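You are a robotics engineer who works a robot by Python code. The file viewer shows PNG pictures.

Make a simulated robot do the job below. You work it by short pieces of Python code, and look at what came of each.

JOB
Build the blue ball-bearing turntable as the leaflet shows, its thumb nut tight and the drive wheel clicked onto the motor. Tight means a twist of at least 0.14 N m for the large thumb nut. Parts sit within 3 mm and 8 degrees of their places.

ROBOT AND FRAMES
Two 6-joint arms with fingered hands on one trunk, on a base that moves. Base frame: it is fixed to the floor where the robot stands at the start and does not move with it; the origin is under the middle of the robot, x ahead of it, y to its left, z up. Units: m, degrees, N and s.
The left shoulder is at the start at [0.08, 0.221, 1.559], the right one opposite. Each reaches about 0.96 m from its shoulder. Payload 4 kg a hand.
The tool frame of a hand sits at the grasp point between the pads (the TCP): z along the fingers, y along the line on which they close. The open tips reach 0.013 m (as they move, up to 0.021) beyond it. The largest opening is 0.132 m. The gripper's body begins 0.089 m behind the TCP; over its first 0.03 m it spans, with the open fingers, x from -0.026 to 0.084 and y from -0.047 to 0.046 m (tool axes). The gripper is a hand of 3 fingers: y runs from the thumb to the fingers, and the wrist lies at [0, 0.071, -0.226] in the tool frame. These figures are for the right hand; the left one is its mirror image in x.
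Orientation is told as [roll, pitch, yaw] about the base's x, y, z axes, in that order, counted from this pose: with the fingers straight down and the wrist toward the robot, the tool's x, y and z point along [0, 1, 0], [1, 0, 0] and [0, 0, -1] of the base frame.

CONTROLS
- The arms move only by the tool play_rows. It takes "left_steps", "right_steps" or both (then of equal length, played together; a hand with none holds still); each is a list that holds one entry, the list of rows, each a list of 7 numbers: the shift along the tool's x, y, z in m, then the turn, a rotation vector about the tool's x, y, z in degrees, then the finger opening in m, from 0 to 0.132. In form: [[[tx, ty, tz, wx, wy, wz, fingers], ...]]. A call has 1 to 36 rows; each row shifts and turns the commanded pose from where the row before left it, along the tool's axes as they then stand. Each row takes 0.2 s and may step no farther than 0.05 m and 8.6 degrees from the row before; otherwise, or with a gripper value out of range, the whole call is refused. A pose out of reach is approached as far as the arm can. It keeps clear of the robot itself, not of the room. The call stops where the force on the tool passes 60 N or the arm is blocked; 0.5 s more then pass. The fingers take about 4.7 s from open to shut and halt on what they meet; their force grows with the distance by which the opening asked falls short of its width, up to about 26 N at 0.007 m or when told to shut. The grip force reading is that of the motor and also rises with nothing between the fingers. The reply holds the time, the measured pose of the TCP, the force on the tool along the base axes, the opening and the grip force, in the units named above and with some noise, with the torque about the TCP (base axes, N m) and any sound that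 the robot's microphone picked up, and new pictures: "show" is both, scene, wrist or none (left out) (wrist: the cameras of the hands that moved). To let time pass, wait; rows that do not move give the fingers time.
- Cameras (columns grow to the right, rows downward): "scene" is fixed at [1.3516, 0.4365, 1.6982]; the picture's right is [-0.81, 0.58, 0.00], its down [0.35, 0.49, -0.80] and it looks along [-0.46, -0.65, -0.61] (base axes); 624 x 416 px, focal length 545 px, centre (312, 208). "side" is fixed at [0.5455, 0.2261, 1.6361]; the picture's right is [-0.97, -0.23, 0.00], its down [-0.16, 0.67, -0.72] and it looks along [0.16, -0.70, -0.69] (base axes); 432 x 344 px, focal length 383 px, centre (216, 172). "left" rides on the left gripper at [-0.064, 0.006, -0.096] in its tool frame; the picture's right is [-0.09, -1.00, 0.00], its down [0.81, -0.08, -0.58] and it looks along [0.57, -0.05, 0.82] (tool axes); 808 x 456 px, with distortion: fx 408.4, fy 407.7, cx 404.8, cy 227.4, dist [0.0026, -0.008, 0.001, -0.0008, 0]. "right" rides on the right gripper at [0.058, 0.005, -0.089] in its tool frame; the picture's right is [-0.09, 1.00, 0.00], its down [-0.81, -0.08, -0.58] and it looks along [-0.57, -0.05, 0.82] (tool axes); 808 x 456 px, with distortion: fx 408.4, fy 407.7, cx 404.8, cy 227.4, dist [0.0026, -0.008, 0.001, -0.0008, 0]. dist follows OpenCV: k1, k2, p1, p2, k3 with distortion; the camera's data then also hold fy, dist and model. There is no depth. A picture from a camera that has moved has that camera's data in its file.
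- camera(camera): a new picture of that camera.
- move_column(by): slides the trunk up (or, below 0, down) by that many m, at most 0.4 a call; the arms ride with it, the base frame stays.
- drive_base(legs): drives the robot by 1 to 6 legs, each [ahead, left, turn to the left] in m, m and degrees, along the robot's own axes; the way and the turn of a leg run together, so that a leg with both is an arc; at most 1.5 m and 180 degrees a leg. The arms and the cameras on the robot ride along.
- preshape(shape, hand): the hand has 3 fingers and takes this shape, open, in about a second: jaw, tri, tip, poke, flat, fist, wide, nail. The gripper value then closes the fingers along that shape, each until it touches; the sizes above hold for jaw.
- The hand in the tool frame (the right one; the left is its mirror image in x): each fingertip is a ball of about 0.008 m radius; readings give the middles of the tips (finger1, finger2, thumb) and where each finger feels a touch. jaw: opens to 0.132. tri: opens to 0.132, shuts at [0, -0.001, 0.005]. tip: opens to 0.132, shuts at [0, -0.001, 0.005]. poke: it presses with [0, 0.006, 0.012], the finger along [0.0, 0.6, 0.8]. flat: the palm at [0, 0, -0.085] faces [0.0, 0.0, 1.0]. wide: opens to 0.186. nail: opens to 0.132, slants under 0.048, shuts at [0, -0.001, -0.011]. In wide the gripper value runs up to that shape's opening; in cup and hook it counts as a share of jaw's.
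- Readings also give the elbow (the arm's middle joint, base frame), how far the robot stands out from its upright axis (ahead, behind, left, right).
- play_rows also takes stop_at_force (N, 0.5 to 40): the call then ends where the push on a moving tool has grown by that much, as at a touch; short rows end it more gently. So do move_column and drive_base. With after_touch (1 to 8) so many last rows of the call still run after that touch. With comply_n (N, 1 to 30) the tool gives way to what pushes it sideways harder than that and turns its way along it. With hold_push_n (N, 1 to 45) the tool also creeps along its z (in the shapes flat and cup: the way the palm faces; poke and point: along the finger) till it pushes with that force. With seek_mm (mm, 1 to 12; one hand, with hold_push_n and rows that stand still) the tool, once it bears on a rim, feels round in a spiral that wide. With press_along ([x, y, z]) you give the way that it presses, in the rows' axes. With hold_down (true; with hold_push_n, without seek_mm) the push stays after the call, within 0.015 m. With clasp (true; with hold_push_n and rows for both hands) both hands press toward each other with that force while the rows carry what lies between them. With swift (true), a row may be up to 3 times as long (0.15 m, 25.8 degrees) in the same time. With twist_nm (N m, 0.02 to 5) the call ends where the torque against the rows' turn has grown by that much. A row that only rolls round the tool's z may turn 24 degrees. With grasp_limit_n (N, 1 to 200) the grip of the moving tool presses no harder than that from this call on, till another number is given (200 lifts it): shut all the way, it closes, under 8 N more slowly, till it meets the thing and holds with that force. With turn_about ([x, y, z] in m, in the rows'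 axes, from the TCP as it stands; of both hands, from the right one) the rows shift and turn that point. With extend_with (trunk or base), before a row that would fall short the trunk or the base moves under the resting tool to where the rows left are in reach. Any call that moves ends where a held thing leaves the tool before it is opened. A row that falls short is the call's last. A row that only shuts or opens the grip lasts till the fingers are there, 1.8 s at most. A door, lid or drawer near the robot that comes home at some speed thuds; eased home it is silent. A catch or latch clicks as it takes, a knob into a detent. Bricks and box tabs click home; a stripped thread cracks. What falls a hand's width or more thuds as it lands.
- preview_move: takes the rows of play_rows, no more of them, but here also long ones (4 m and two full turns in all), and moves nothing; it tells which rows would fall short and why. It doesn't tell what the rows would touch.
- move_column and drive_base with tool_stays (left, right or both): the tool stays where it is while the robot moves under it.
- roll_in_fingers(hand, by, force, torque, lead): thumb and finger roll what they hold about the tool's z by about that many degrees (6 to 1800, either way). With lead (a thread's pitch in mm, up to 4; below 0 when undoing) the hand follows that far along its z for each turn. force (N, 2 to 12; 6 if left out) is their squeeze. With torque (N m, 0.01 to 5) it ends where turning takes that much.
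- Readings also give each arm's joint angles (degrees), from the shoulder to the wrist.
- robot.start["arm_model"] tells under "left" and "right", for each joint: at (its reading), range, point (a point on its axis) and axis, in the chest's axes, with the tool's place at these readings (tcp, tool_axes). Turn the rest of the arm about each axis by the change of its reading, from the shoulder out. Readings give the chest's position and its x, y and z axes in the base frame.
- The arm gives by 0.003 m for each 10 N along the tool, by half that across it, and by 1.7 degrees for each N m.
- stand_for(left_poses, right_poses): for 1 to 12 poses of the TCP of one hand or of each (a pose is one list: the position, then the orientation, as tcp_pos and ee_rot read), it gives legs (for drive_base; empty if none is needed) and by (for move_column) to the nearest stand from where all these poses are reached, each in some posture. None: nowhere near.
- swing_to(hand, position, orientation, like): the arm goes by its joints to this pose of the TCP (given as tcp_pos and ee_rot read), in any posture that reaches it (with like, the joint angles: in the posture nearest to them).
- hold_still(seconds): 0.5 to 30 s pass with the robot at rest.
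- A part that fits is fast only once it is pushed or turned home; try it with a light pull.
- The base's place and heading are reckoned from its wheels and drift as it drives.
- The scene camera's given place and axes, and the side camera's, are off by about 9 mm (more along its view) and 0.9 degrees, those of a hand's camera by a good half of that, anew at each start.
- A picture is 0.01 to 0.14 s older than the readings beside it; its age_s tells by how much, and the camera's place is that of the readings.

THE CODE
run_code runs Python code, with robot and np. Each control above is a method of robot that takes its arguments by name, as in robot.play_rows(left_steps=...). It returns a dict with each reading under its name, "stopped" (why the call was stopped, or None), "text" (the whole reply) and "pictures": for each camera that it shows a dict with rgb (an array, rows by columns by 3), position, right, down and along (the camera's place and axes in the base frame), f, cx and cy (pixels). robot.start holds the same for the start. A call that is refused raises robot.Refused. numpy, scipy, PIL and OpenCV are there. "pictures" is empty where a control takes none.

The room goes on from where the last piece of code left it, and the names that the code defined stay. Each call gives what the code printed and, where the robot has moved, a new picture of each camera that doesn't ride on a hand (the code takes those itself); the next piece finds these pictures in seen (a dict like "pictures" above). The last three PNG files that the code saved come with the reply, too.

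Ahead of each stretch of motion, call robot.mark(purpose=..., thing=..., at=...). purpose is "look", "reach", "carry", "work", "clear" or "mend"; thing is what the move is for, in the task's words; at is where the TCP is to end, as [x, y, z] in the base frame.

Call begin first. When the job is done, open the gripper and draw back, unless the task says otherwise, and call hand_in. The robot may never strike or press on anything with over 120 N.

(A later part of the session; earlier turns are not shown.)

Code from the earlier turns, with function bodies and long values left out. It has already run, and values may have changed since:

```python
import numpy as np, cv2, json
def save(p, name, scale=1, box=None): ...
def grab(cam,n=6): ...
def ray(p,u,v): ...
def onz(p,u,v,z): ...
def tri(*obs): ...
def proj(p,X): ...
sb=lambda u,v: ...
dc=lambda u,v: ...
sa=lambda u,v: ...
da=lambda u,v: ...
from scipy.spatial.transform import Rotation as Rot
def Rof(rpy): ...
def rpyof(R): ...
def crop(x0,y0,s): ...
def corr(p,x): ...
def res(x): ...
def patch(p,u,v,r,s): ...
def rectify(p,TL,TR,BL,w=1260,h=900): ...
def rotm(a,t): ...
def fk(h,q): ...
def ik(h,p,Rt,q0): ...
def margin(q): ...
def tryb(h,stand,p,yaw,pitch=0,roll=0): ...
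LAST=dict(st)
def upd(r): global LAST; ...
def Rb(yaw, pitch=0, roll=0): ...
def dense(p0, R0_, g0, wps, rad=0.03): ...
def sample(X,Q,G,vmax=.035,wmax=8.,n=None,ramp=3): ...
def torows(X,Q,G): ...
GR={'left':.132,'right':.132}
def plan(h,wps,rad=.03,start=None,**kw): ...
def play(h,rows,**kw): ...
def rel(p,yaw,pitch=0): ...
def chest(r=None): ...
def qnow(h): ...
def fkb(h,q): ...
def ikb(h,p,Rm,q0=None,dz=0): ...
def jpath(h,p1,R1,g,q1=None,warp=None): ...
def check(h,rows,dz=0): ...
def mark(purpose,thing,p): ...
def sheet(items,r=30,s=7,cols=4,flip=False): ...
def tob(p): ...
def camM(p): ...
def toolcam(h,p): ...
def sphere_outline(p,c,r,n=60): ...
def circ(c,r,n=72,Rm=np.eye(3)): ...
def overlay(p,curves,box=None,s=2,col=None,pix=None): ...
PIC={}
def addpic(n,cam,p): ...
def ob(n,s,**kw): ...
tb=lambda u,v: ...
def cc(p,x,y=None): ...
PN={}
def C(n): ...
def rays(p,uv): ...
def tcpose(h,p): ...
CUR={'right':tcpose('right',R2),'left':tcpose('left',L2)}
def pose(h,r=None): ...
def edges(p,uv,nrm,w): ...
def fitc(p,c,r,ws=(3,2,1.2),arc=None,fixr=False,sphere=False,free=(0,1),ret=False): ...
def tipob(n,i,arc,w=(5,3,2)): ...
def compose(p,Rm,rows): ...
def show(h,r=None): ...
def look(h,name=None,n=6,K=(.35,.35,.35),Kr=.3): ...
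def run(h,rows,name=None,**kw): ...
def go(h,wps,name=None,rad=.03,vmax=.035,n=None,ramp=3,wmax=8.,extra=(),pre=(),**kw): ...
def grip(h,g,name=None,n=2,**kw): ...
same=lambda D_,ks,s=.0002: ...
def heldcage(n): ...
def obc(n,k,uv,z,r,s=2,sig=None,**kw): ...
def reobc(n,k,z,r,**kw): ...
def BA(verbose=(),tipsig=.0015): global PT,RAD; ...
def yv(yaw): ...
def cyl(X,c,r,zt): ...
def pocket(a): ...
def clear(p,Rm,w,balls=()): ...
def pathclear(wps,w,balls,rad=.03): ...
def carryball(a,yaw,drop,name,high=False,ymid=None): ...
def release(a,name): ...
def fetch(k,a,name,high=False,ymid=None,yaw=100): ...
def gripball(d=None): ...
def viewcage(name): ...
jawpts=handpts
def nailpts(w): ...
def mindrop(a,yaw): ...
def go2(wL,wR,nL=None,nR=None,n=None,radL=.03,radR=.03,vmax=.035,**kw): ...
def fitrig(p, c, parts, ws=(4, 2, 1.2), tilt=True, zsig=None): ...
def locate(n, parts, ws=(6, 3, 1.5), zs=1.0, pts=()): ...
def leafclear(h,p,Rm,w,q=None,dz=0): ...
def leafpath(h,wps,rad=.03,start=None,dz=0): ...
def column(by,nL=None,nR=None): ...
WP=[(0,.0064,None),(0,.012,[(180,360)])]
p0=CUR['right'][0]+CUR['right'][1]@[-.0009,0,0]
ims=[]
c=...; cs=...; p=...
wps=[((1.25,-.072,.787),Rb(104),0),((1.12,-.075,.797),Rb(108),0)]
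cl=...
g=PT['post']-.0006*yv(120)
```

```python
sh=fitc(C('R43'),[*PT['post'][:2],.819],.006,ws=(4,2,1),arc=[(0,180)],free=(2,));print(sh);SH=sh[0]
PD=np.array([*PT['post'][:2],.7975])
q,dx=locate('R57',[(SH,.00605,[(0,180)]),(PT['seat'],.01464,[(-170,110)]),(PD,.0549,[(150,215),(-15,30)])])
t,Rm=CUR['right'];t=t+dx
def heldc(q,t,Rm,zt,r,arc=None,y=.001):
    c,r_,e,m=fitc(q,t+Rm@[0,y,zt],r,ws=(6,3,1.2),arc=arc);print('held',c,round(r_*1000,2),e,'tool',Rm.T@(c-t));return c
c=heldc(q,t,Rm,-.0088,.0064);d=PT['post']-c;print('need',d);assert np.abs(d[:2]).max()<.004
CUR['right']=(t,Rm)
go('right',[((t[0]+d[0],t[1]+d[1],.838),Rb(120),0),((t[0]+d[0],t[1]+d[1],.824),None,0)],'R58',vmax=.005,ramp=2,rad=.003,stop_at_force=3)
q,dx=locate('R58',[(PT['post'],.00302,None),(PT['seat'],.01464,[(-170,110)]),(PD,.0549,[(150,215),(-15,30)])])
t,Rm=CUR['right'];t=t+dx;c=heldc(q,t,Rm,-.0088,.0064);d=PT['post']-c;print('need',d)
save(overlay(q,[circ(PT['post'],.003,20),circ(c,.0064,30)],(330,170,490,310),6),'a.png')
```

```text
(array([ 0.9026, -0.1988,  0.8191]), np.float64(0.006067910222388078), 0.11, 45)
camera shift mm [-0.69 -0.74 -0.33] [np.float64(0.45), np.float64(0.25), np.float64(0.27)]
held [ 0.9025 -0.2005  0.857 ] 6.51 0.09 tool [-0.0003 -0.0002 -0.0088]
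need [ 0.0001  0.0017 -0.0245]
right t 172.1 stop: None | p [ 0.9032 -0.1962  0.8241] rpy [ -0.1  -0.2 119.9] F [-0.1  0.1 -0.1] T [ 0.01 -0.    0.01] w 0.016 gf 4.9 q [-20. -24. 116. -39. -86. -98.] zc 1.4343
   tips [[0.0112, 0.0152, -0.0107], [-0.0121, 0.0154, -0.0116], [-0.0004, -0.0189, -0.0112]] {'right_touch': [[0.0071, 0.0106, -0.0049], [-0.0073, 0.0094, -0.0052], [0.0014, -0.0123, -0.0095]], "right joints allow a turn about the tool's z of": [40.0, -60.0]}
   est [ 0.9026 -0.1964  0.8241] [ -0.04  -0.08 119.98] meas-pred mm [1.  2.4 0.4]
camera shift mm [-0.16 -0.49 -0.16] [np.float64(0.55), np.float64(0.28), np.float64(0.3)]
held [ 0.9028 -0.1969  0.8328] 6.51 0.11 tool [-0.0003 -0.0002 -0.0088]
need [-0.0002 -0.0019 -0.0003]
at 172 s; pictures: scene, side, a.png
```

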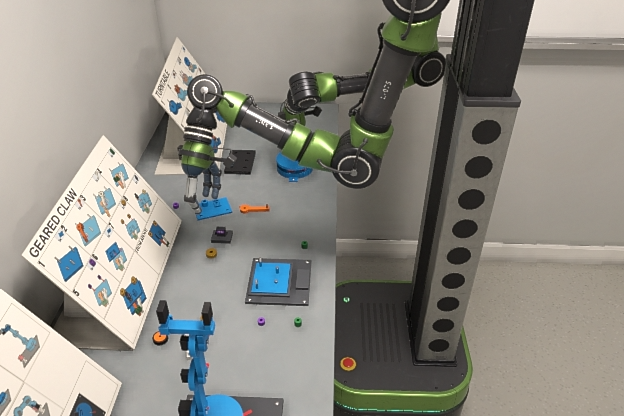

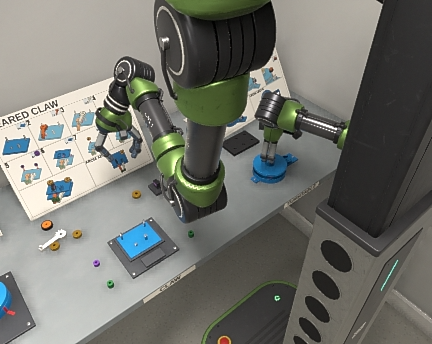

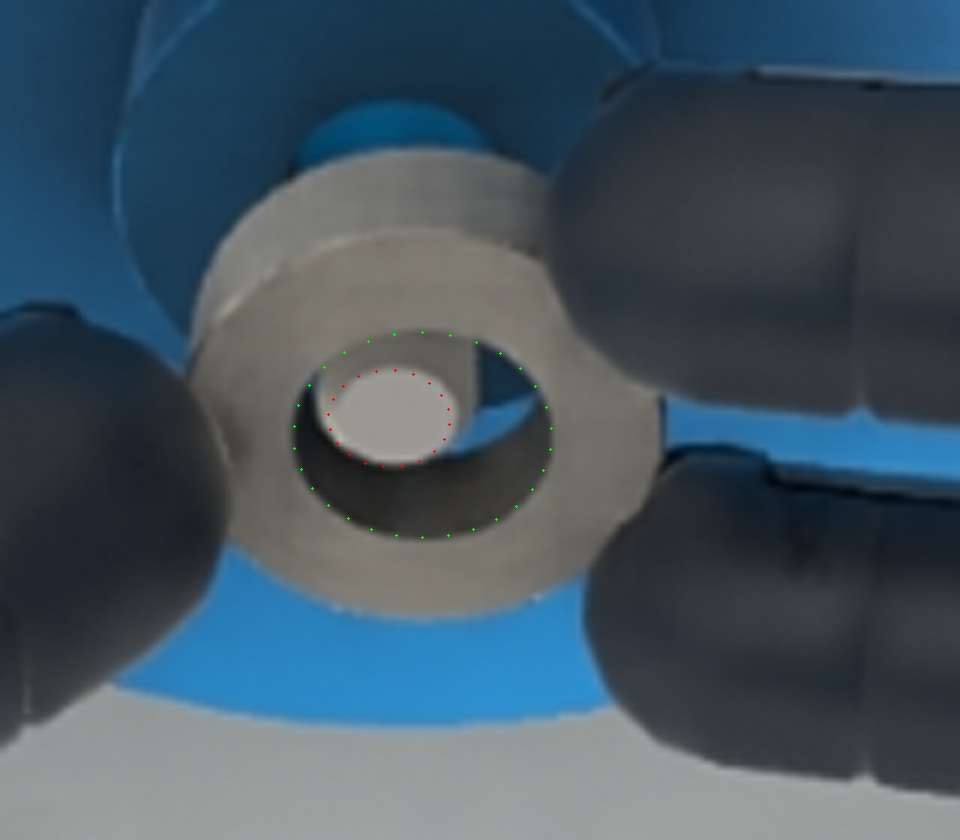

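```python
CUR['right']=(t,Rm);x,y=t[0]-.0002,t[1]-.0015
go('right',[((x,y,.823),None,0),((x,y,.806),None,0)],'R59',vmax=.002,ramp=2,rad=.0005,stop_at_force=2.5)
q,dx=locate('R59',[(PT['post'],.00308,None),(PT['seat'],.01464,[(-170,110)]),(PD,.0549,[(150,215),(-15,30)])])
t,Rm=CUR['right'];t=t+dx;c=heldc(q,t,Rm,-.0088,.0064);d=PT['post']-c;print('need',d)
save(overlay(q,[circ(PT['post'],.003,20),circ(c,.0064,30)],(330,170,490,310),6),'a.png')
```

```text
right t 174.9 stop: stopped in row 11 (right hand): the force on the tool changed by as much as was asked; the commanded pose now lies on the row's line, as far along as the tool got | p [ 0.9032 -0.1998  0.8106] rpy [ -0.1  -0.3 119.9] F [0.2 0.9 0.4] T [-0.01 -0.01 -0.03] w 0.016 gf 5.0 q [-20. -24. 114. -39. -84. -97.] zc 1.4343
   tips [[0.0112, 0.0152, -0.0107], [-0.0121, 0.0154, -0.0116], [-0.0004, -0.0189, -0.0112]] {'right_touch': [[0.0068, 0.0106, -0.0058], [-0.0071, 0.0099, -0.0054], [0.0009, -0.0117, -0.0099]], "right joints allow a turn about the tool's z of": [50.0, -60.0]}
   est [ 0.9025 -0.1985  0.8105] [ -0.04  -0.14 119.95] meas-pred mm [ 0.9 -0.1  4.5]
camera shift mm [-0.08 -0.1  -1.3 ] [np.float64(0.45), np.float64(0.4), np.float64(0.78)]
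held [ 0.9033 -0.1984  0.8181] 6.01 0.2 tool [-0.0008 -0.0003 -0.0088]
need [-0.0007 -0.0004  0.0144]
at 175 s; pictures: scene, side, a.png
```

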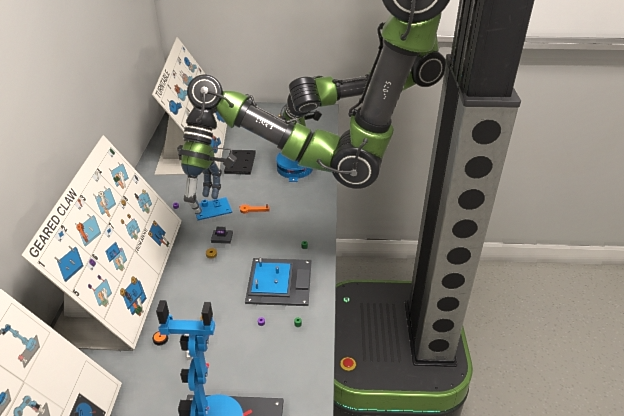

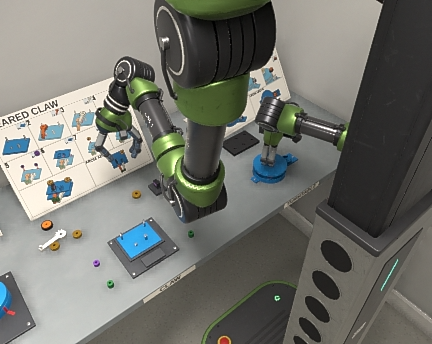

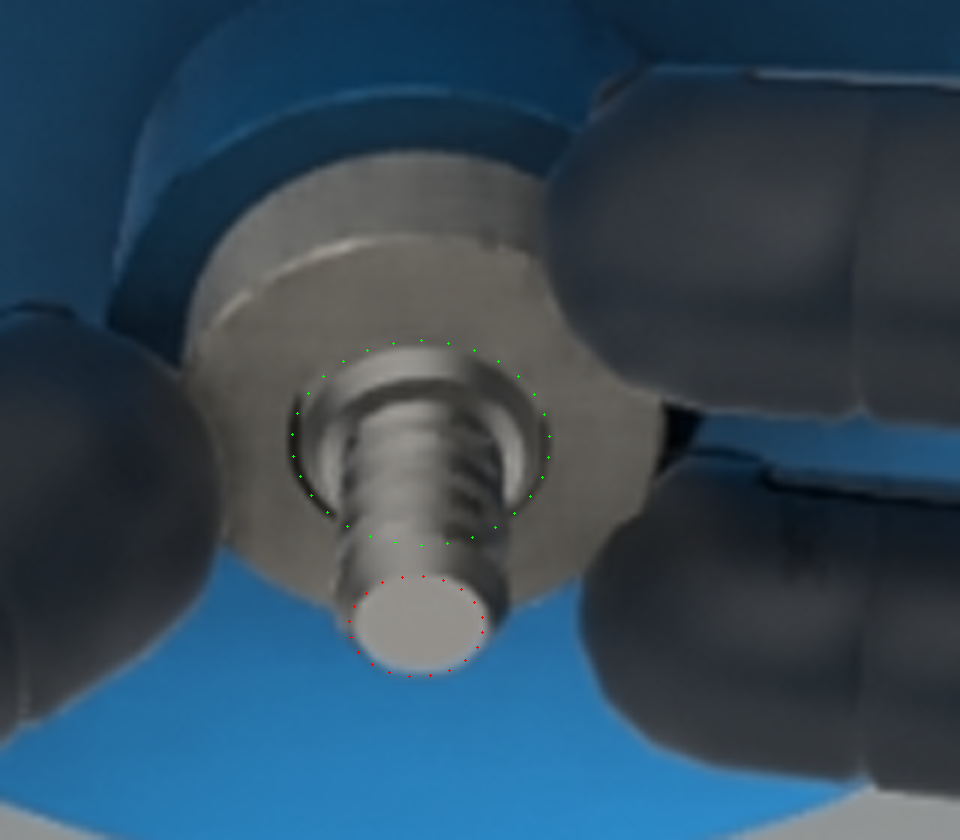

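```python
mark('clear','white spacer',(.85,-.53,.85))
grip('right',.03,'R60',n=1)
ST=np.array([onz(C('L11'),u/2,v/2,.77) for u,v in((594,76),(634,218),(533,235),(482,99))]);print(ST,PT['nutA'])
print(tri((C('L11'),594/2,76/2),(C('L12'),449/2,207/2)),tri((C('L11'),549/2,142/2),(C('L12'),362/2,334/2)))
for yaw in(-105,-120,-135,-150,-160):
    H=jawpts(.037);X=np.array([*PT['nutA'][:2],.776])+H[:,:3]@Rb(yaw).T
    e=ST[1]-ST[0];n_=np.array([-e[1],e[0],0]);n_/=np.linalg.norm(n_)
    d=np.hypot(np.maximum((X-ST[0])@n_,0),np.maximum(X[:,2]-.771,0))-H[:,3];q,er=ikb('left',[*PT['nutA'][:2],.776],Rb(yaw));print(yaw,d.min().round(4),q.round(0),margin(q).round(0))
```

```text
right t 176.0 stop: None | p [ 0.903  -0.1998  0.8105] rpy [ -0.1  -0.3 119.9] F [-0.7 -0.3  1.2] T [ 0.03 -0.02 -0.01] w 0.029 gf 0.0 q [-20. -24. 114. -39. -84. -97.] zc 1.4343
   tips [[0.0121, 0.0219, -0.0097], [-0.0122, 0.0236, -0.0103], [-0.0005, -0.0238, -0.0119]] {'left_mean force': [-0.12, 0.14, -0.14], 'right_mean force': [0.05, -0.08, 0.19], "right joints allow a turn about the tool's z of": [50.0, -60.0]}
   est [ 0.9027 -0.1985  0.8105] [ -0.05  -0.19 119.93] meas-pred mm [ 0.5 -0.  -0.1]
[[1.0461 0.1513 0.77  ]
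 [1.0953 0.1501 0.77  ]
 [1.0948 0.111  0.77  ]
 [1.0462 0.1114 0.77  ]] [1.085  0.1976 0.7724]
(array([1.0459, 0.151 , 0.7694]), [0.00034923731328793505, 0.00034923731328802423]) (array([1.0596, 0.1362, 0.792 ]), [0.00013428786008413274, 0.00013428786008416426])
-105 0.0071 [-14.   8.  77. -40. -85. -88.] 30.0
-120 0.0071 [ -13.    5.   80.  -39.  -76. -101.] 39.0
-135 0.0091 [ -12.    3.   84.  -36.  -66. -114.] 49.0
-150 0.0131 [ -10.    0.   86.  -29.  -57. -131.] 41.0
-160 0.0168 [  -9.   -1.   87.  -23.  -52. -143.] 29.0
at 176 s; pictures: scene, side
```

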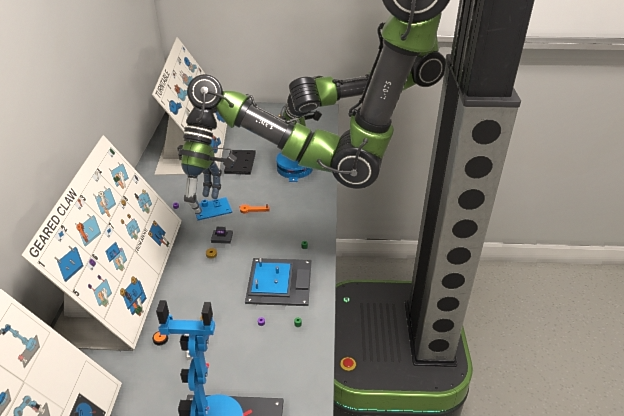

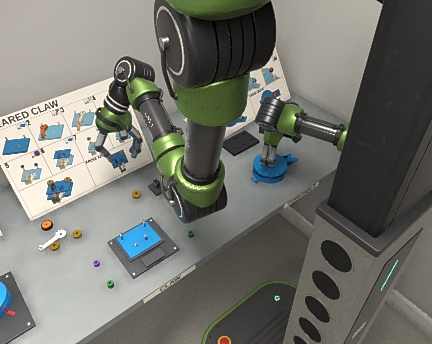

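```python
g=PT['nutA']-.0015*yv(-135)
mark('reach','large thumb nut',(g[0],g[1],.776))
r=upd(robot.preshape(shape='tip',hand='left'));GR['left']=.1;show('left')
p0=CUR['right'][0]
wR=[((p0[0],p0[1],.852),Rb(120),.03),((.94,-.36,.86),Rb(95),.03),((.87,-.525,.85),Rb(68),.03)]
wL=[((g[0],g[1]+.006,.85),Rb(-130),.037),((g[0],g[1],.803),Rb(-135),.037)]
go2(wL,wR,'L13','R61',radR=.015,n=16)
p=C('L13');t,Rm=CUR['left'];c,r_,e,m=fitc(p,PT['nutA'],.0043,ws=(6,3,1));print(c,r_,Rm.T@(c-t))
save(overlay(p,[circ(c,.014,20)]),'a.png');save(overlay(C('R61'),[]),'b.png')
```

```text
left t 176.9 stop: None | p [1.077  0.2172 0.9491] rpy [   0.1    0.3 -105.1] F [ 0.6 -0.3  1. ] T [-0.01  0.    0.  ] w 0.1313 gf 0.2 q [ -11.    7.  108.  -42. -106. -110.] zc 1.4343
   tips [[-0.0123, 0.073, 0.0058], [0.0114, 0.0736, 0.0059], [-0.0004, -0.0745, 0.004]] {}
left t 181.1 stop: None | p [1.0875 0.1967 0.8045] rpy [   0.2    0.1 -135. ] F [ 0.2  0.9 -0.2] T [ 0.    0.   -0.03] w 0.0372 gf 0.0 q [ -12.    1.   90.  -35.  -70. -118.] zc 1.4351
   tips [[-0.0123, 0.0261, 0.0052], [0.0123, 0.0249, 0.0052], [0.0007, -0.0281, 0.0044]] {"left joints allow a turn about the tool's z of": [40.0, -80.0], "right joints allow a turn about the tool's z of": [50.0, -50.0]}
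   est [1.0866 0.1981 0.8035] [   0.06    0.04 -135.  ] meas-pred mm [ 1.5 -1.5  1.4]
right t 181.1 stop: None | p [ 0.8699 -0.5254  0.8521] rpy [ 0.   0.2 68.4] F [0.4 0.7 0.6] T [0.   0.   0.01] w 0.0291 gf 0.2 q [  46.   -6.  106.  -37.  -82. -114.] zc 1.4351
   tips [[0.0117, 0.0233, -0.0093], [-0.0122, 0.0236, -0.0103], [-0.0005, -0.0238, -0.0119]] {"left joints allow a turn about the tool's z of": [40.0, -80.0], "right joints allow a turn about the tool's z of": [50.0, -50.0]}
   est [ 0.8701 -0.5249  0.8505] [-0.01  0.09 68.14] meas-pred mm [0.3 0.2 1.5]
[1.0844 0.198  0.7724] 0.00436383562746629 [-0.0015  0.0017  0.0311]
at 181 s; pictures: scene, side, a.png, b.png
```

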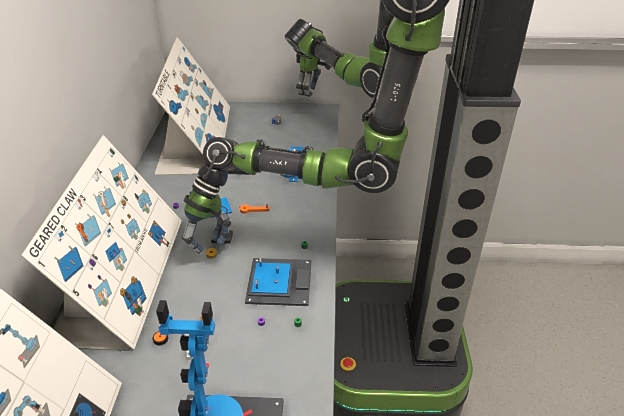

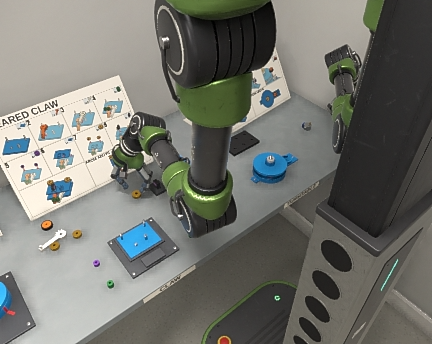

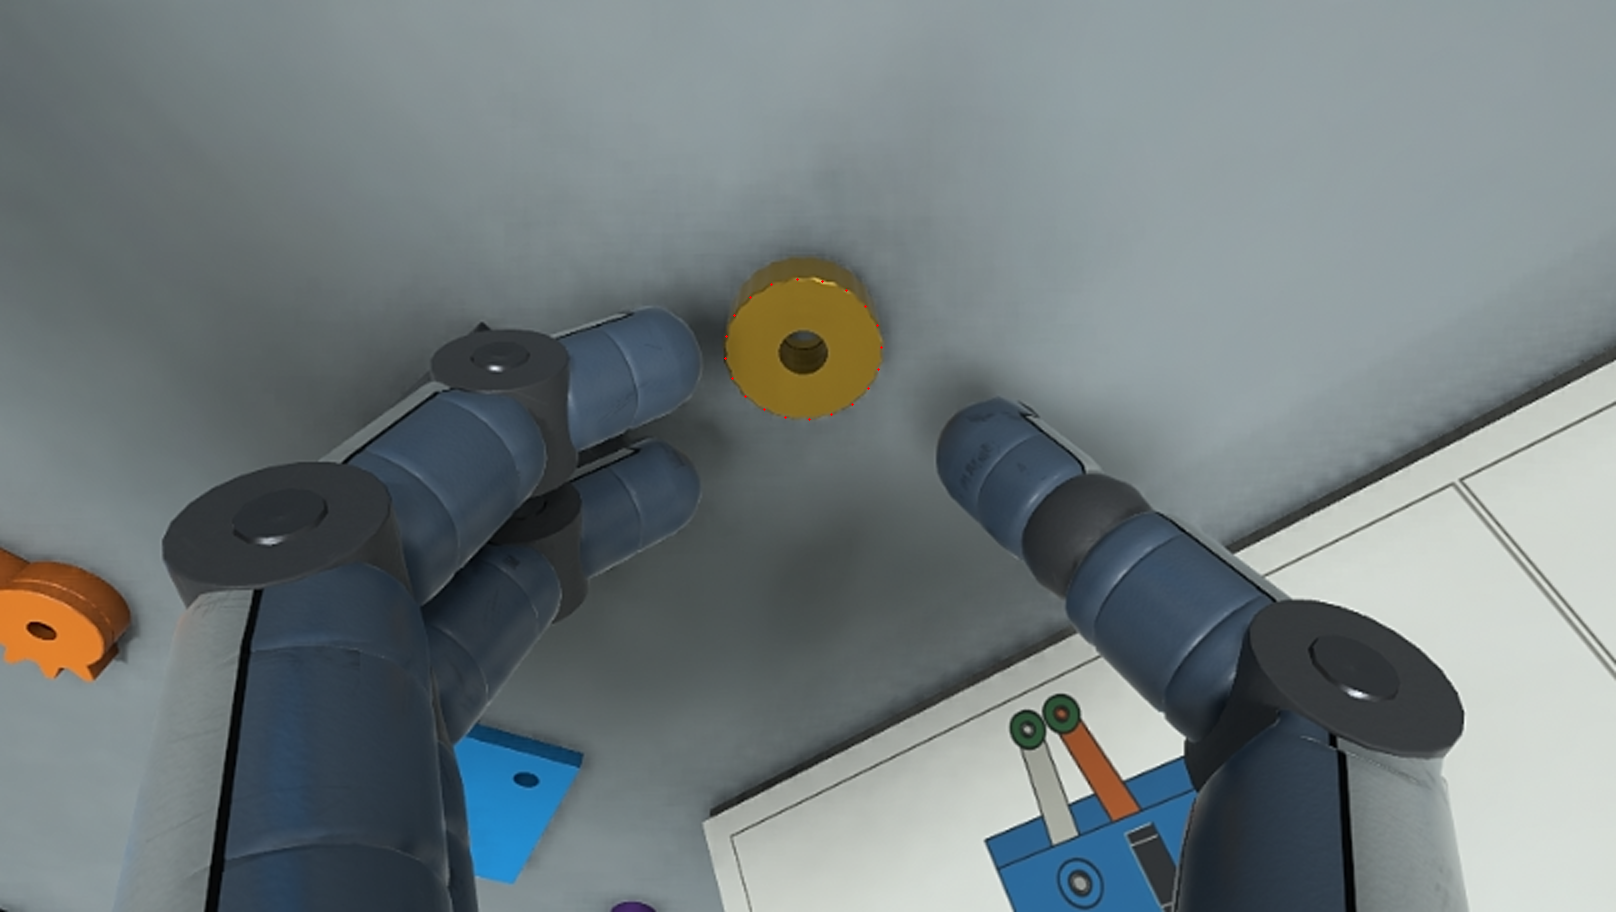

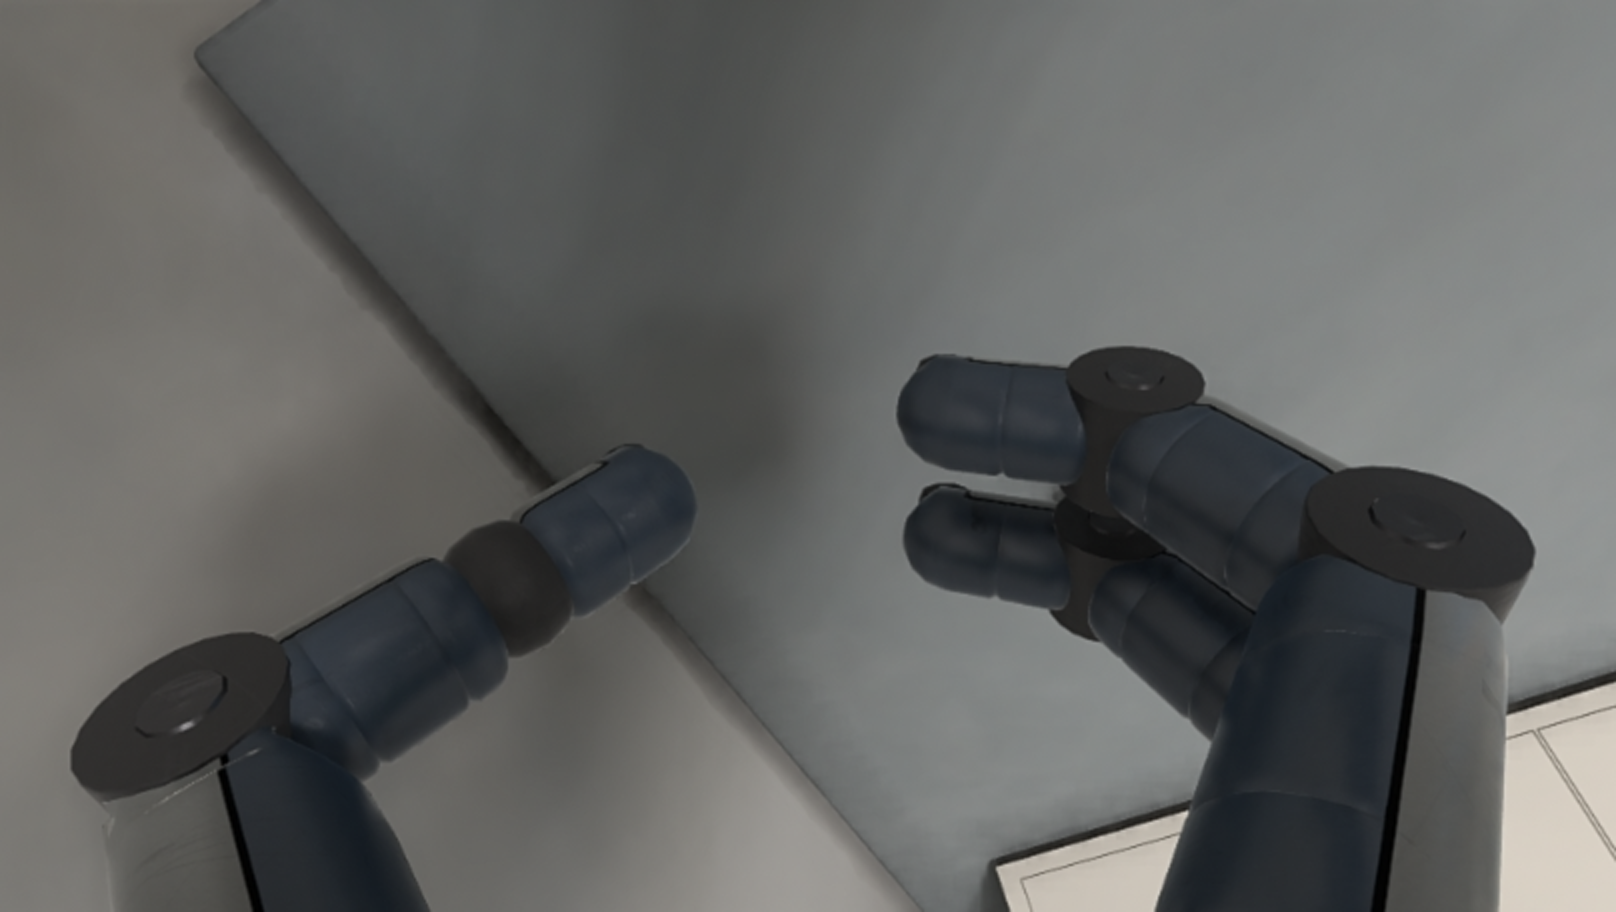

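```python
print(fitc(p,[c[0],c[1],.7615],.014,ws=(3,2,1),arc=[(50,130)],free=(2,),fixr=True))
p0=CUR['left'][0]+CUR['left'][1]@[-.001,0,0]
go('left',[((p0[0],p0[1],.771),Rb(-135),.036)],'L14',vmax=.005,ramp=3,stop_at_force=2.5)
run('left',[[0,0,0,0,0,0,.036]]*1+[[0,0,0,0,0,0,0]]*2,'L15',grasp_limit_n=8,hold_push_n=2)
mark('carry','large thumb nut',(*PT['post'][:2],.845))
run('left',[[0,0,-.004,0,0,0,0],[0,0,-.008,0,0,0,0],[0,0,-.004,0,0,0,0]],'L16')
ims=[];NP=[(0,.00435,None),(0,.014,[(225,315),(50,130)])]
for n in('L15','L16'):
    p=C(n);t,Rm=PIC[n]['tcp'];c,ax,cs=fitrig(p,t+Rm@[0,.0015,.004],NP,ws=(8,4,1.2));print(Rm.T@(c-t));ims.append(overlay(p,cs,(330,150,490,290),4))
save(np.hstack(ims),'a.png')
```

```text
(array([1.0844, 0.198 , 0.7623]), 0.014, 0.01, 19)
left t 183.7 stop: stopped in row 10 (left hand): the force on the tool changed by as much as was asked; the commanded pose now lies on the row's line, as far along as the tool got | p [1.0861 0.2003 0.7748] rpy [   0.2    0.1 -135. ] F [ 0.1 -0.2 -0.3] T [-0.03 -0.01 -0.01] w 0.0373 gf 0.0 q [ -12.    2.   84.  -36.  -66. -115.] zc 1.4351
   tips [[-0.0123, 0.0261, 0.0052], [0.0123, 0.0249, 0.0052], [0.0007, -0.0281, 0.0044]] {"left joints allow a turn about the tool's z of": [40.0, -90.0]}
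   est [1.0863 0.1993 0.7743] [   0.05    0.04 -135.  ] meas-pred mm [1.2 1.4 3.3]
left t 186.5 stop: None | p [1.0864 0.1986 0.7737] rpy [   0.2    0.1 -135. ] F [0.5 0.3 1.4] T [-0.01  0.    0.01] w 0.0224 gf 8.2 q [ -12.    2.   84.  -36.  -66. -115.] zc 1.4351
   tips [[-0.0119, 0.0161, 0.0042], [0.0121, 0.018, 0.0055], [-0.0006, -0.0191, 0.0026]] {'left_mean force': [-0.2, -0.21, 1.32], 'left_touch': [[-0.0088, 0.0131, 0.0071], [0.0089, 0.0126, 0.0052], [-0.0013, -0.0135, 0.0032]], 'right_mean force': [0.08, 0.25, -0.08], "left joints allow a turn about the tool's z of": [40.0, -100.0]}
   est [1.0866 0.1994 0.774 ] [   0.09    0.06 -134.99] meas-pred mm [ 0.9  0.2 -0.4]
left t 187.6 stop: None | p [1.087  0.1996 0.7868] rpy [   0.2    0.1 -135. ] F [ 0.2 -0.4  0.4] T [ 0.01  0.02 -0.02] w 0.0223 gf 8.1 q [ -12.    2.   87.  -35.  -68. -116.] zc 1.4351
   tips [[-0.0119, 0.0161, 0.0042], [0.0121, 0.018, 0.0055], [-0.0006, -0.0191, 0.0026]] {'left_touch': [[-0.0081, 0.0119, 0.0048], [0.0089, 0.0118, 0.0042], [-0.0004, -0.0122, 0.003]], "left joints allow a turn about the tool's z of": [40.0, -90.0]}
   est [1.0865 0.1995 0.787 ] [   0.12    0.07 -134.99] meas-pred mm [-0.1  0.2 -2.9]
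rig [1.0863 0.1988 0.7734] axis tilt deg [ 0.37 -0.86] res 0.13
[0.0002 0.0006 0.0006]
rig [1.0863 0.1988 0.7862] axis tilt deg [ 0.46 -0.54] res 0.13
[0.0003 0.0006 0.0008]
at 188 s; pictures: scene, side, a.png
```

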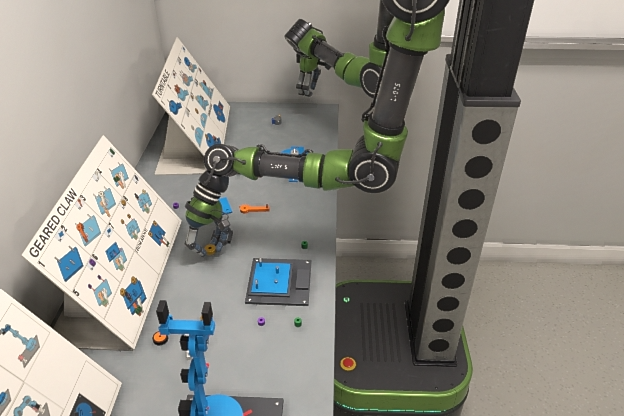

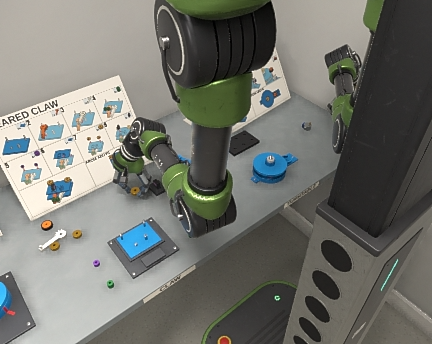

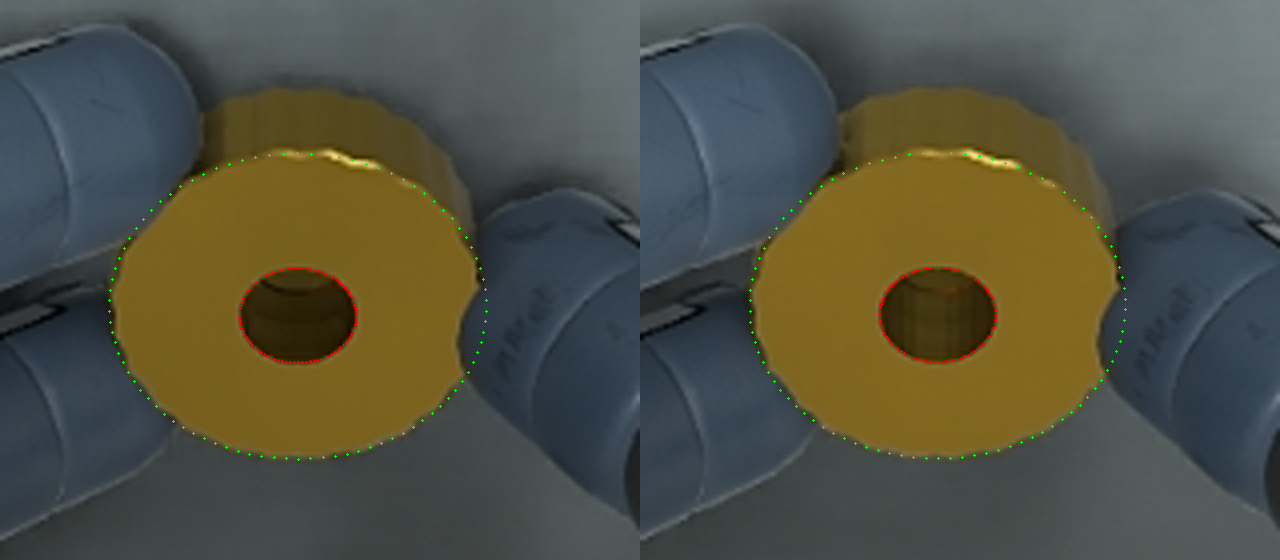

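```python
NT=np.array([.0008,.0006,.0015]);g=PT['post']-Rb(-138)@NT;p0=CUR['left'][0]
go('left',[((p0[0],p0[1],.85),None,0),((g[0]+.005,g[1]+.012,.875),Rb(-138),0),((g[0],g[1],.853),Rb(-138),0)],'L17',rad=.03,vmax=.035,ramp=4)
def locL(n,extra=[]): return locate(n,[(PD,.0549,[(145,170),(235,305),(345,395)]),([*PD[:2],.8115],.0158,[(45,135)])]+extra)
q,dx=locL('L17');t,Rm=CUR['left'];t=t+dx
c,ax,cs=fitrig(q,t+Rm@NT,NP,zsig=.2);print(Rm.T@(c-t),'need',PT['post']-(c-ax*.011))
save(overlay(q,cs+[circ(PT['post'],.003,20),circ(PT['seat'],.01464,30),circ([*PD[:2],.8115],.0158,30),circ(PD,.0549),PT['bscrew'],PT['tabD']],(200,0,600,340),3),'a.png')
```

```text
left t 191.9 stop: None | p [ 0.9014 -0.1987  0.8555] rpy [   0.     0.  -137.9] F [-0.1 -0.2  0.2] T [ 0.05 -0.01 -0.01] w 0.0223 gf 8.4 q [ -68.   20.   74.  -39. -106.  -78.] zc 1.4348
   tips [[-0.0119, 0.0161, 0.0042], [0.0124, 0.0172, 0.0043], [-0.0006, -0.0191, 0.0026]] {'left_touch': [[-0.0078, 0.0121, 0.005], [0.0085, 0.0116, 0.0052], [0.0002, -0.0118, 0.003]], "left joints allow a turn about the tool's z of": [90.0, -20.0]}
   est [ 0.9022 -0.1981  0.8562] [  -0.01   -0.02 -138.  ] meas-pred mm [-0.7 -0.7  3.2]
camera shift mm [-0.82 -0.18  0.89] [np.float64(0.03), np.float64(0.03)]
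rig [ 0.9014 -0.1992  0.8556] axis tilt deg [ 0.31 -0.66] res 0.17
[0.0007 0.0006 0.0015] need [ 0.0012  0.0002 -0.0121]
at 192 s; pictures: scene, side, a.png
```

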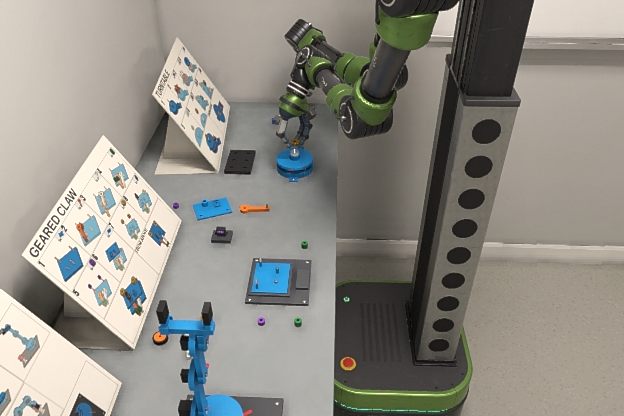

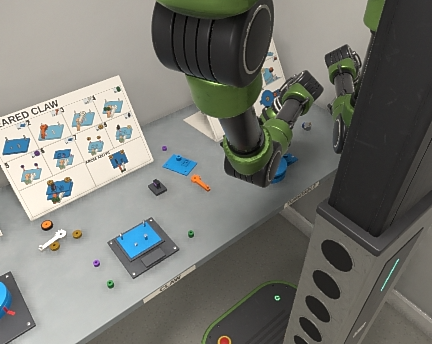

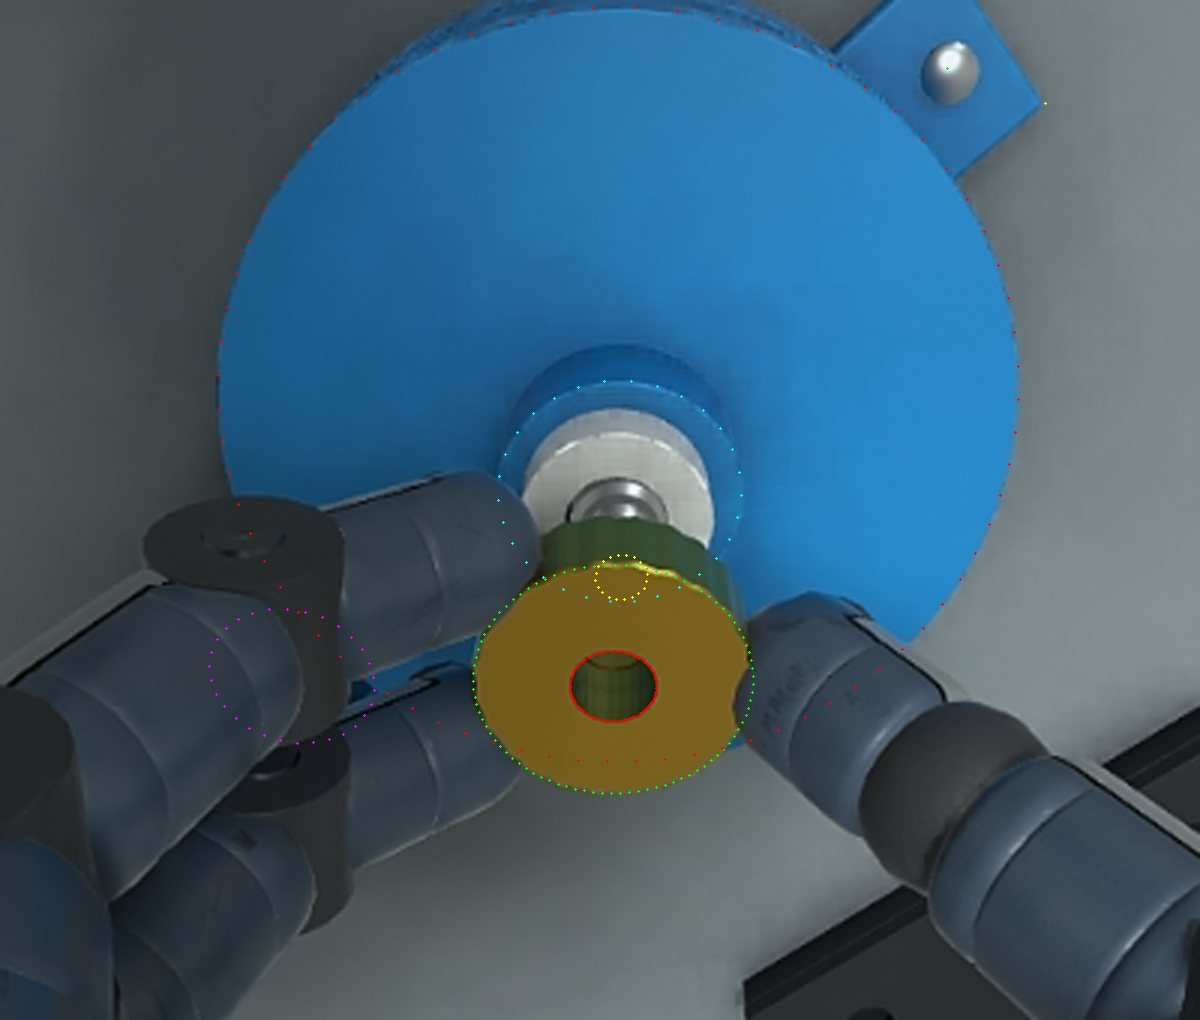

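```python
CUR['left']=(t,Rm);x,y=t[0]+.001,t[1]+.0002
go('left',[((x,y,.85),None,0),((x,y,.836),None,0)],'L18',vmax=.0025,ramp=2,rad=.002,stop_at_force=2.5)
def nutview(n):
    global t,Rm,c,ax,q
    q,dx=locL(n);t,Rm=CUR['left'];t=t+dx
    c,ax,cs=fitrig(q,t+Rm@NT,NP,ws=(8,4,1.2),zsig=.5);print('tcp',t,'nut in tool',Rm.T@(c-t),'need',PT['post']-(c-ax*.011))
    save(overlay(q,cs+[circ(PT['post'],.003,20),circ([*PD[:2],.8115],.0158,30),circ(PD,.0549)],(200,0,600,340),3),'a.png')
nutview('L18')
```

```text
left t 194.5 stop: stopped in row 10 (left hand): the force on the tool changed by as much as was asked; the commanded pose now lies on the row's line, as far along as the tool got | p [ 0.9028 -0.1978  0.8396] rpy [   0.    -0.1 -138. ] F [0.7 0.4 0.3] T [0.03 0.04 0.01] w 0.0225 gf 8.6 q [ -68.   20.   71.  -39. -103.  -76.] zc 1.4348
   tips [[-0.0119, 0.0161, 0.0042], [0.0114, 0.0168, 0.0036], [-0.0006, -0.0191, 0.0026]] {'left_touch': [[-0.0079, 0.0124, 0.0048], [0.0082, 0.0122, 0.0041], [-0.0002, -0.012, 0.003]], "left joints allow a turn about the tool's z of": [90.0, -20.0]}
   est [ 0.9026 -0.1978  0.8392] [  -0.02   -0.03 -138.02] meas-pred mm [0.5 0.7 3.2]
camera shift mm [ 0.03 -0.57  1.1 ] [np.float64(0.27), np.float64(0.2)]
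rig [ 0.9028 -0.1992  0.8389] axis tilt deg [-0.06  0.27] res 0.2
tcp [ 0.9026 -0.1984  0.8403] nut in tool [0.0008 0.0004 0.0014] need [-0.0003  0.0004  0.0045]
at 194 s; pictures: scene, side, a.png
```

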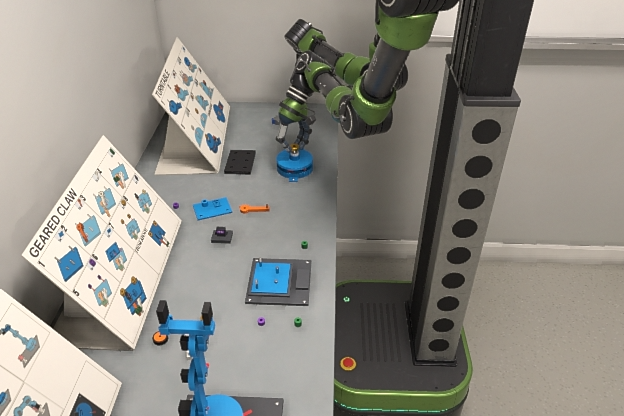

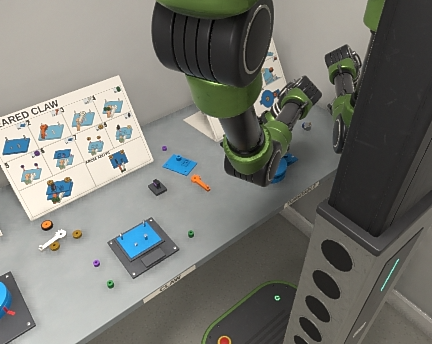

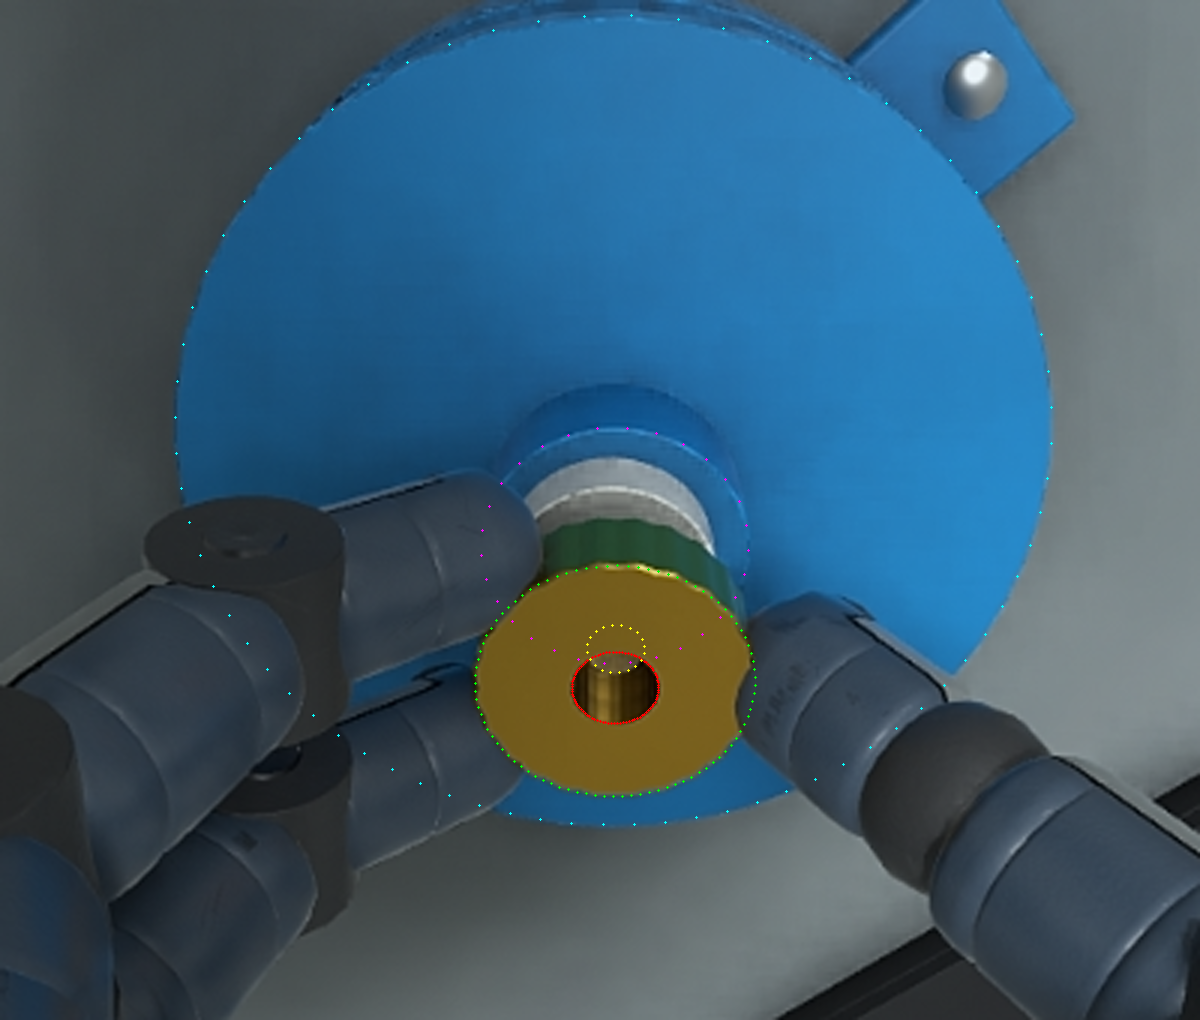

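```python
CUR['left']=(t,Rm)
mark('work','large thumb nut',(t[0],t[1],.832))
r=upd(robot.roll_in_fingers(hand='left',by=360,force=6,torque=.1,lead=2));show('left');print(r['text'].split('\n')[-3:])
look('left','L19',K=(.6,.6,1));nutview('L19')
```

```text
left t 230.0 stop: None | p [ 0.9021 -0.2     0.8396] rpy [ -0.5   0.1 161.9] F [-0.4 -0.3  0.3] T [ 0.   -0.02 -0.01] w 0.0304 gf 0.0 q [ -66.    9.   86.  -31.  -69. -128.] zc 1.4348
   tips [[-0.0121, 0.0245, 0.0054], [0.012, 0.024, 0.0053], [0.0005, -0.0256, 0.0043]] {'left_mean force': [0.32, -0.41, -0.54], 'right_mean force': [0.29, -0.03, 0.14], 'fingers rolled': 360.0, 'strokes': 6}
['chest axes: [[0.789, -0.6144, -0.0012], [0.6144, 0.789, 0.0014], [0.0001, -0.0018, 1.0]]', 'fingers rolled: 360.0', 'strokes: 6']
   est [ 0.9026 -0.1993  0.8387] [ -0.52   0.03 161.95] meas-pred mm [ 0.  -1.6 -1.6]
camera shift mm [-0.74  0.97  0.24] [np.float64(0.24), np.float64(0.24)]
rig [ 0.9022 -0.1994  0.8376] axis tilt deg [0.58 0.57] res 0.2
tcp [ 0.9019 -0.1984  0.8389] nut in tool [ 0.0009 -0.0006  0.0014] need [0.0005 0.0007 0.0059]
at 230 s; pictures: scene, side, a.png
```

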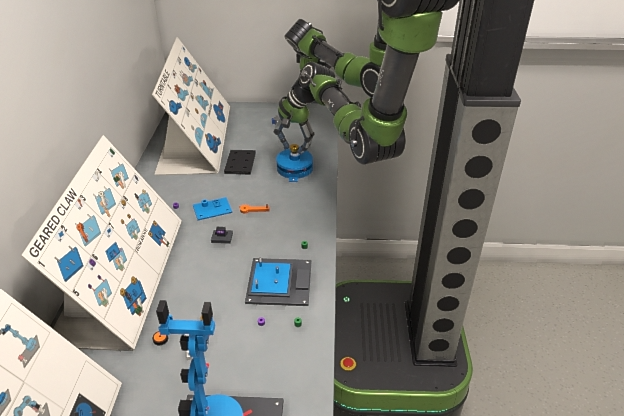

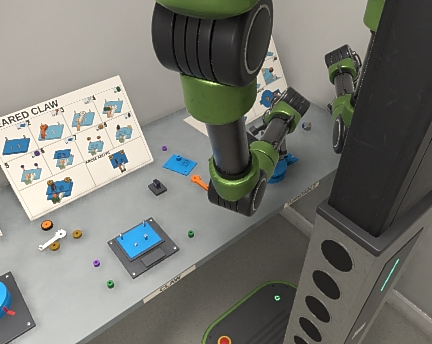

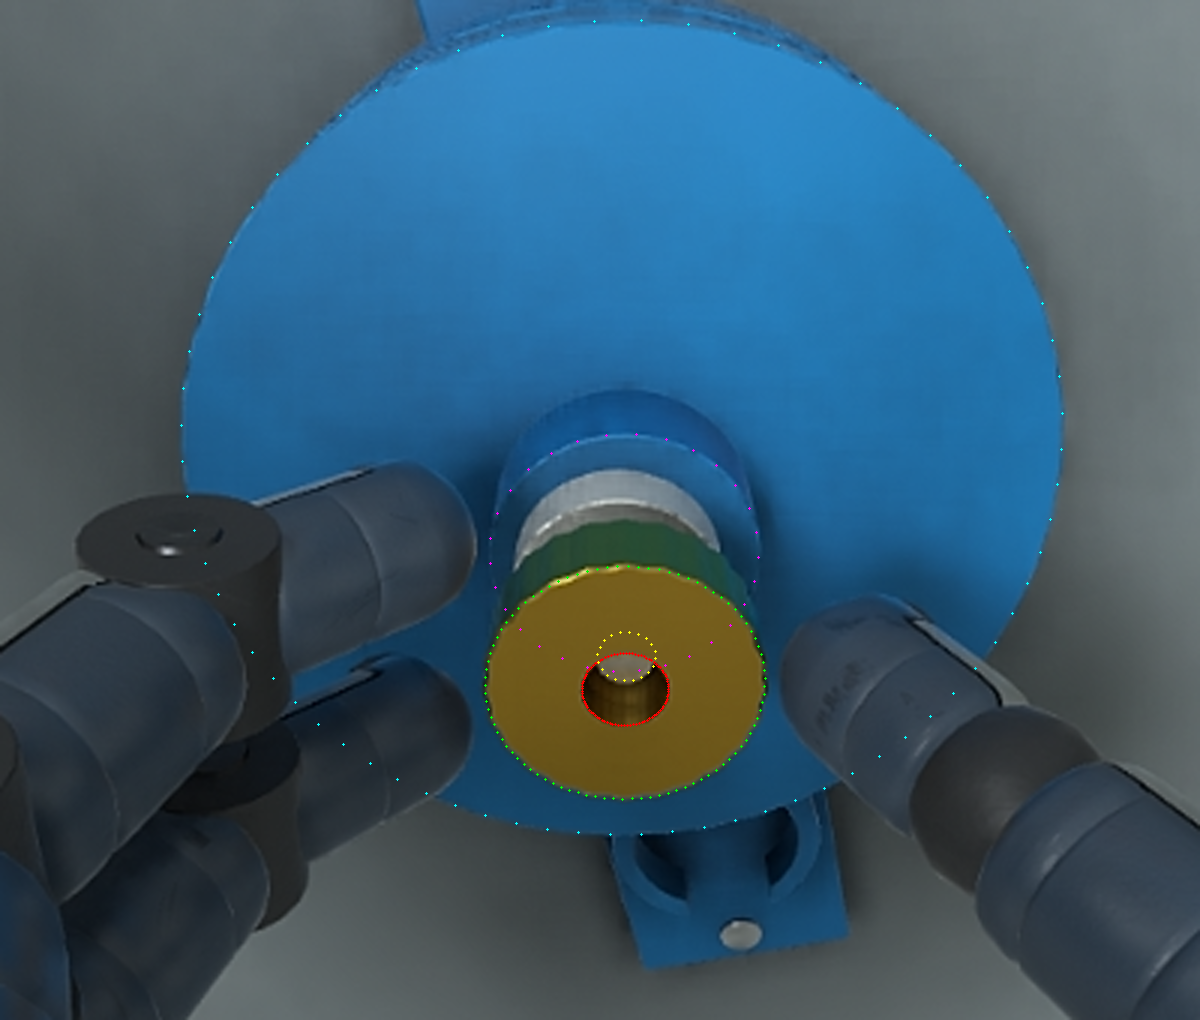

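```python
CUR['left']=(t,Rm);NT2=np.array([.0007,.0004,0]);YA,YB=-127,-221
def turnrows(y1,z1,g,prof=(1,2,3,3,3,2,1)):
    p0,R0_=CUR['left'];y0=rpyof(R0_)[2];y0=(y0+360 if y0<-300 else y0);y0=y0-360 if y0>0 else y0
    s=np.r_[0,np.cumsum(prof)]/np.sum(prof);P=np.array([*PT['post'][:2],0])
    e=p0-(P-Rb(y0)@NT2);e[2]=0;dr=Rot.from_matrix(R0_@Rb(y0).T).as_rotvec();k=1 if g>0 else 0
    X=np.array([P-Rb(y0+(y1-y0)*a)@NT2+e*(1-.6*k*a)+[0,0,p0[2]+(z1-p0[2])*a] for a in s])
    Q=Rot.from_matrix([Rot.from_rotvec(dr*(1-.5*a)).as_matrix()@Rb(y0+(y1-y0)*a) for a in s])
    return torows(X,Q,np.full(len(s),g))
rows=turnrows(YA,.8385,.031)+[[0,0,0,0,0,0,0]];print(np.array(rows))
try: print(robot.preview_move(left_steps=[rows+[[0,0,0,0,0,94/5,0]]*5])['text'])
except Exception as e_: print(e_)
```

```text
[[ -0.       0.       0.      -0.0019   0.0172  -4.7369   0.031 ]
 [ -0.0001   0.       0.0001  -0.0079   0.0337  -9.4738   0.031 ]
 [ -0.0001   0.       0.0001  -0.0221   0.047  -14.2107   0.031 ]
 [ -0.0001   0.       0.0001  -0.0329   0.0402 -14.2107   0.031 ]
 [ -0.       0.       0.0001  -0.0418   0.0309 -14.2107   0.031 ]
 [  0.       0.       0.0001  -0.0314   0.0144  -9.4738   0.031 ]
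 [  0.       0.       0.      -0.0165   0.0052  -4.7369   0.031 ]
 [  0.       0.       0.       0.       0.       0.       0.    ]]
every row is in reach
left fingertips at the last pose, as now bent (base frame): [[0.592, -0.69, 0.832], [0.568, -0.694, 0.832], [0.589, -0.74, 0.834]]
at 230 s; pictures: scene, side
```

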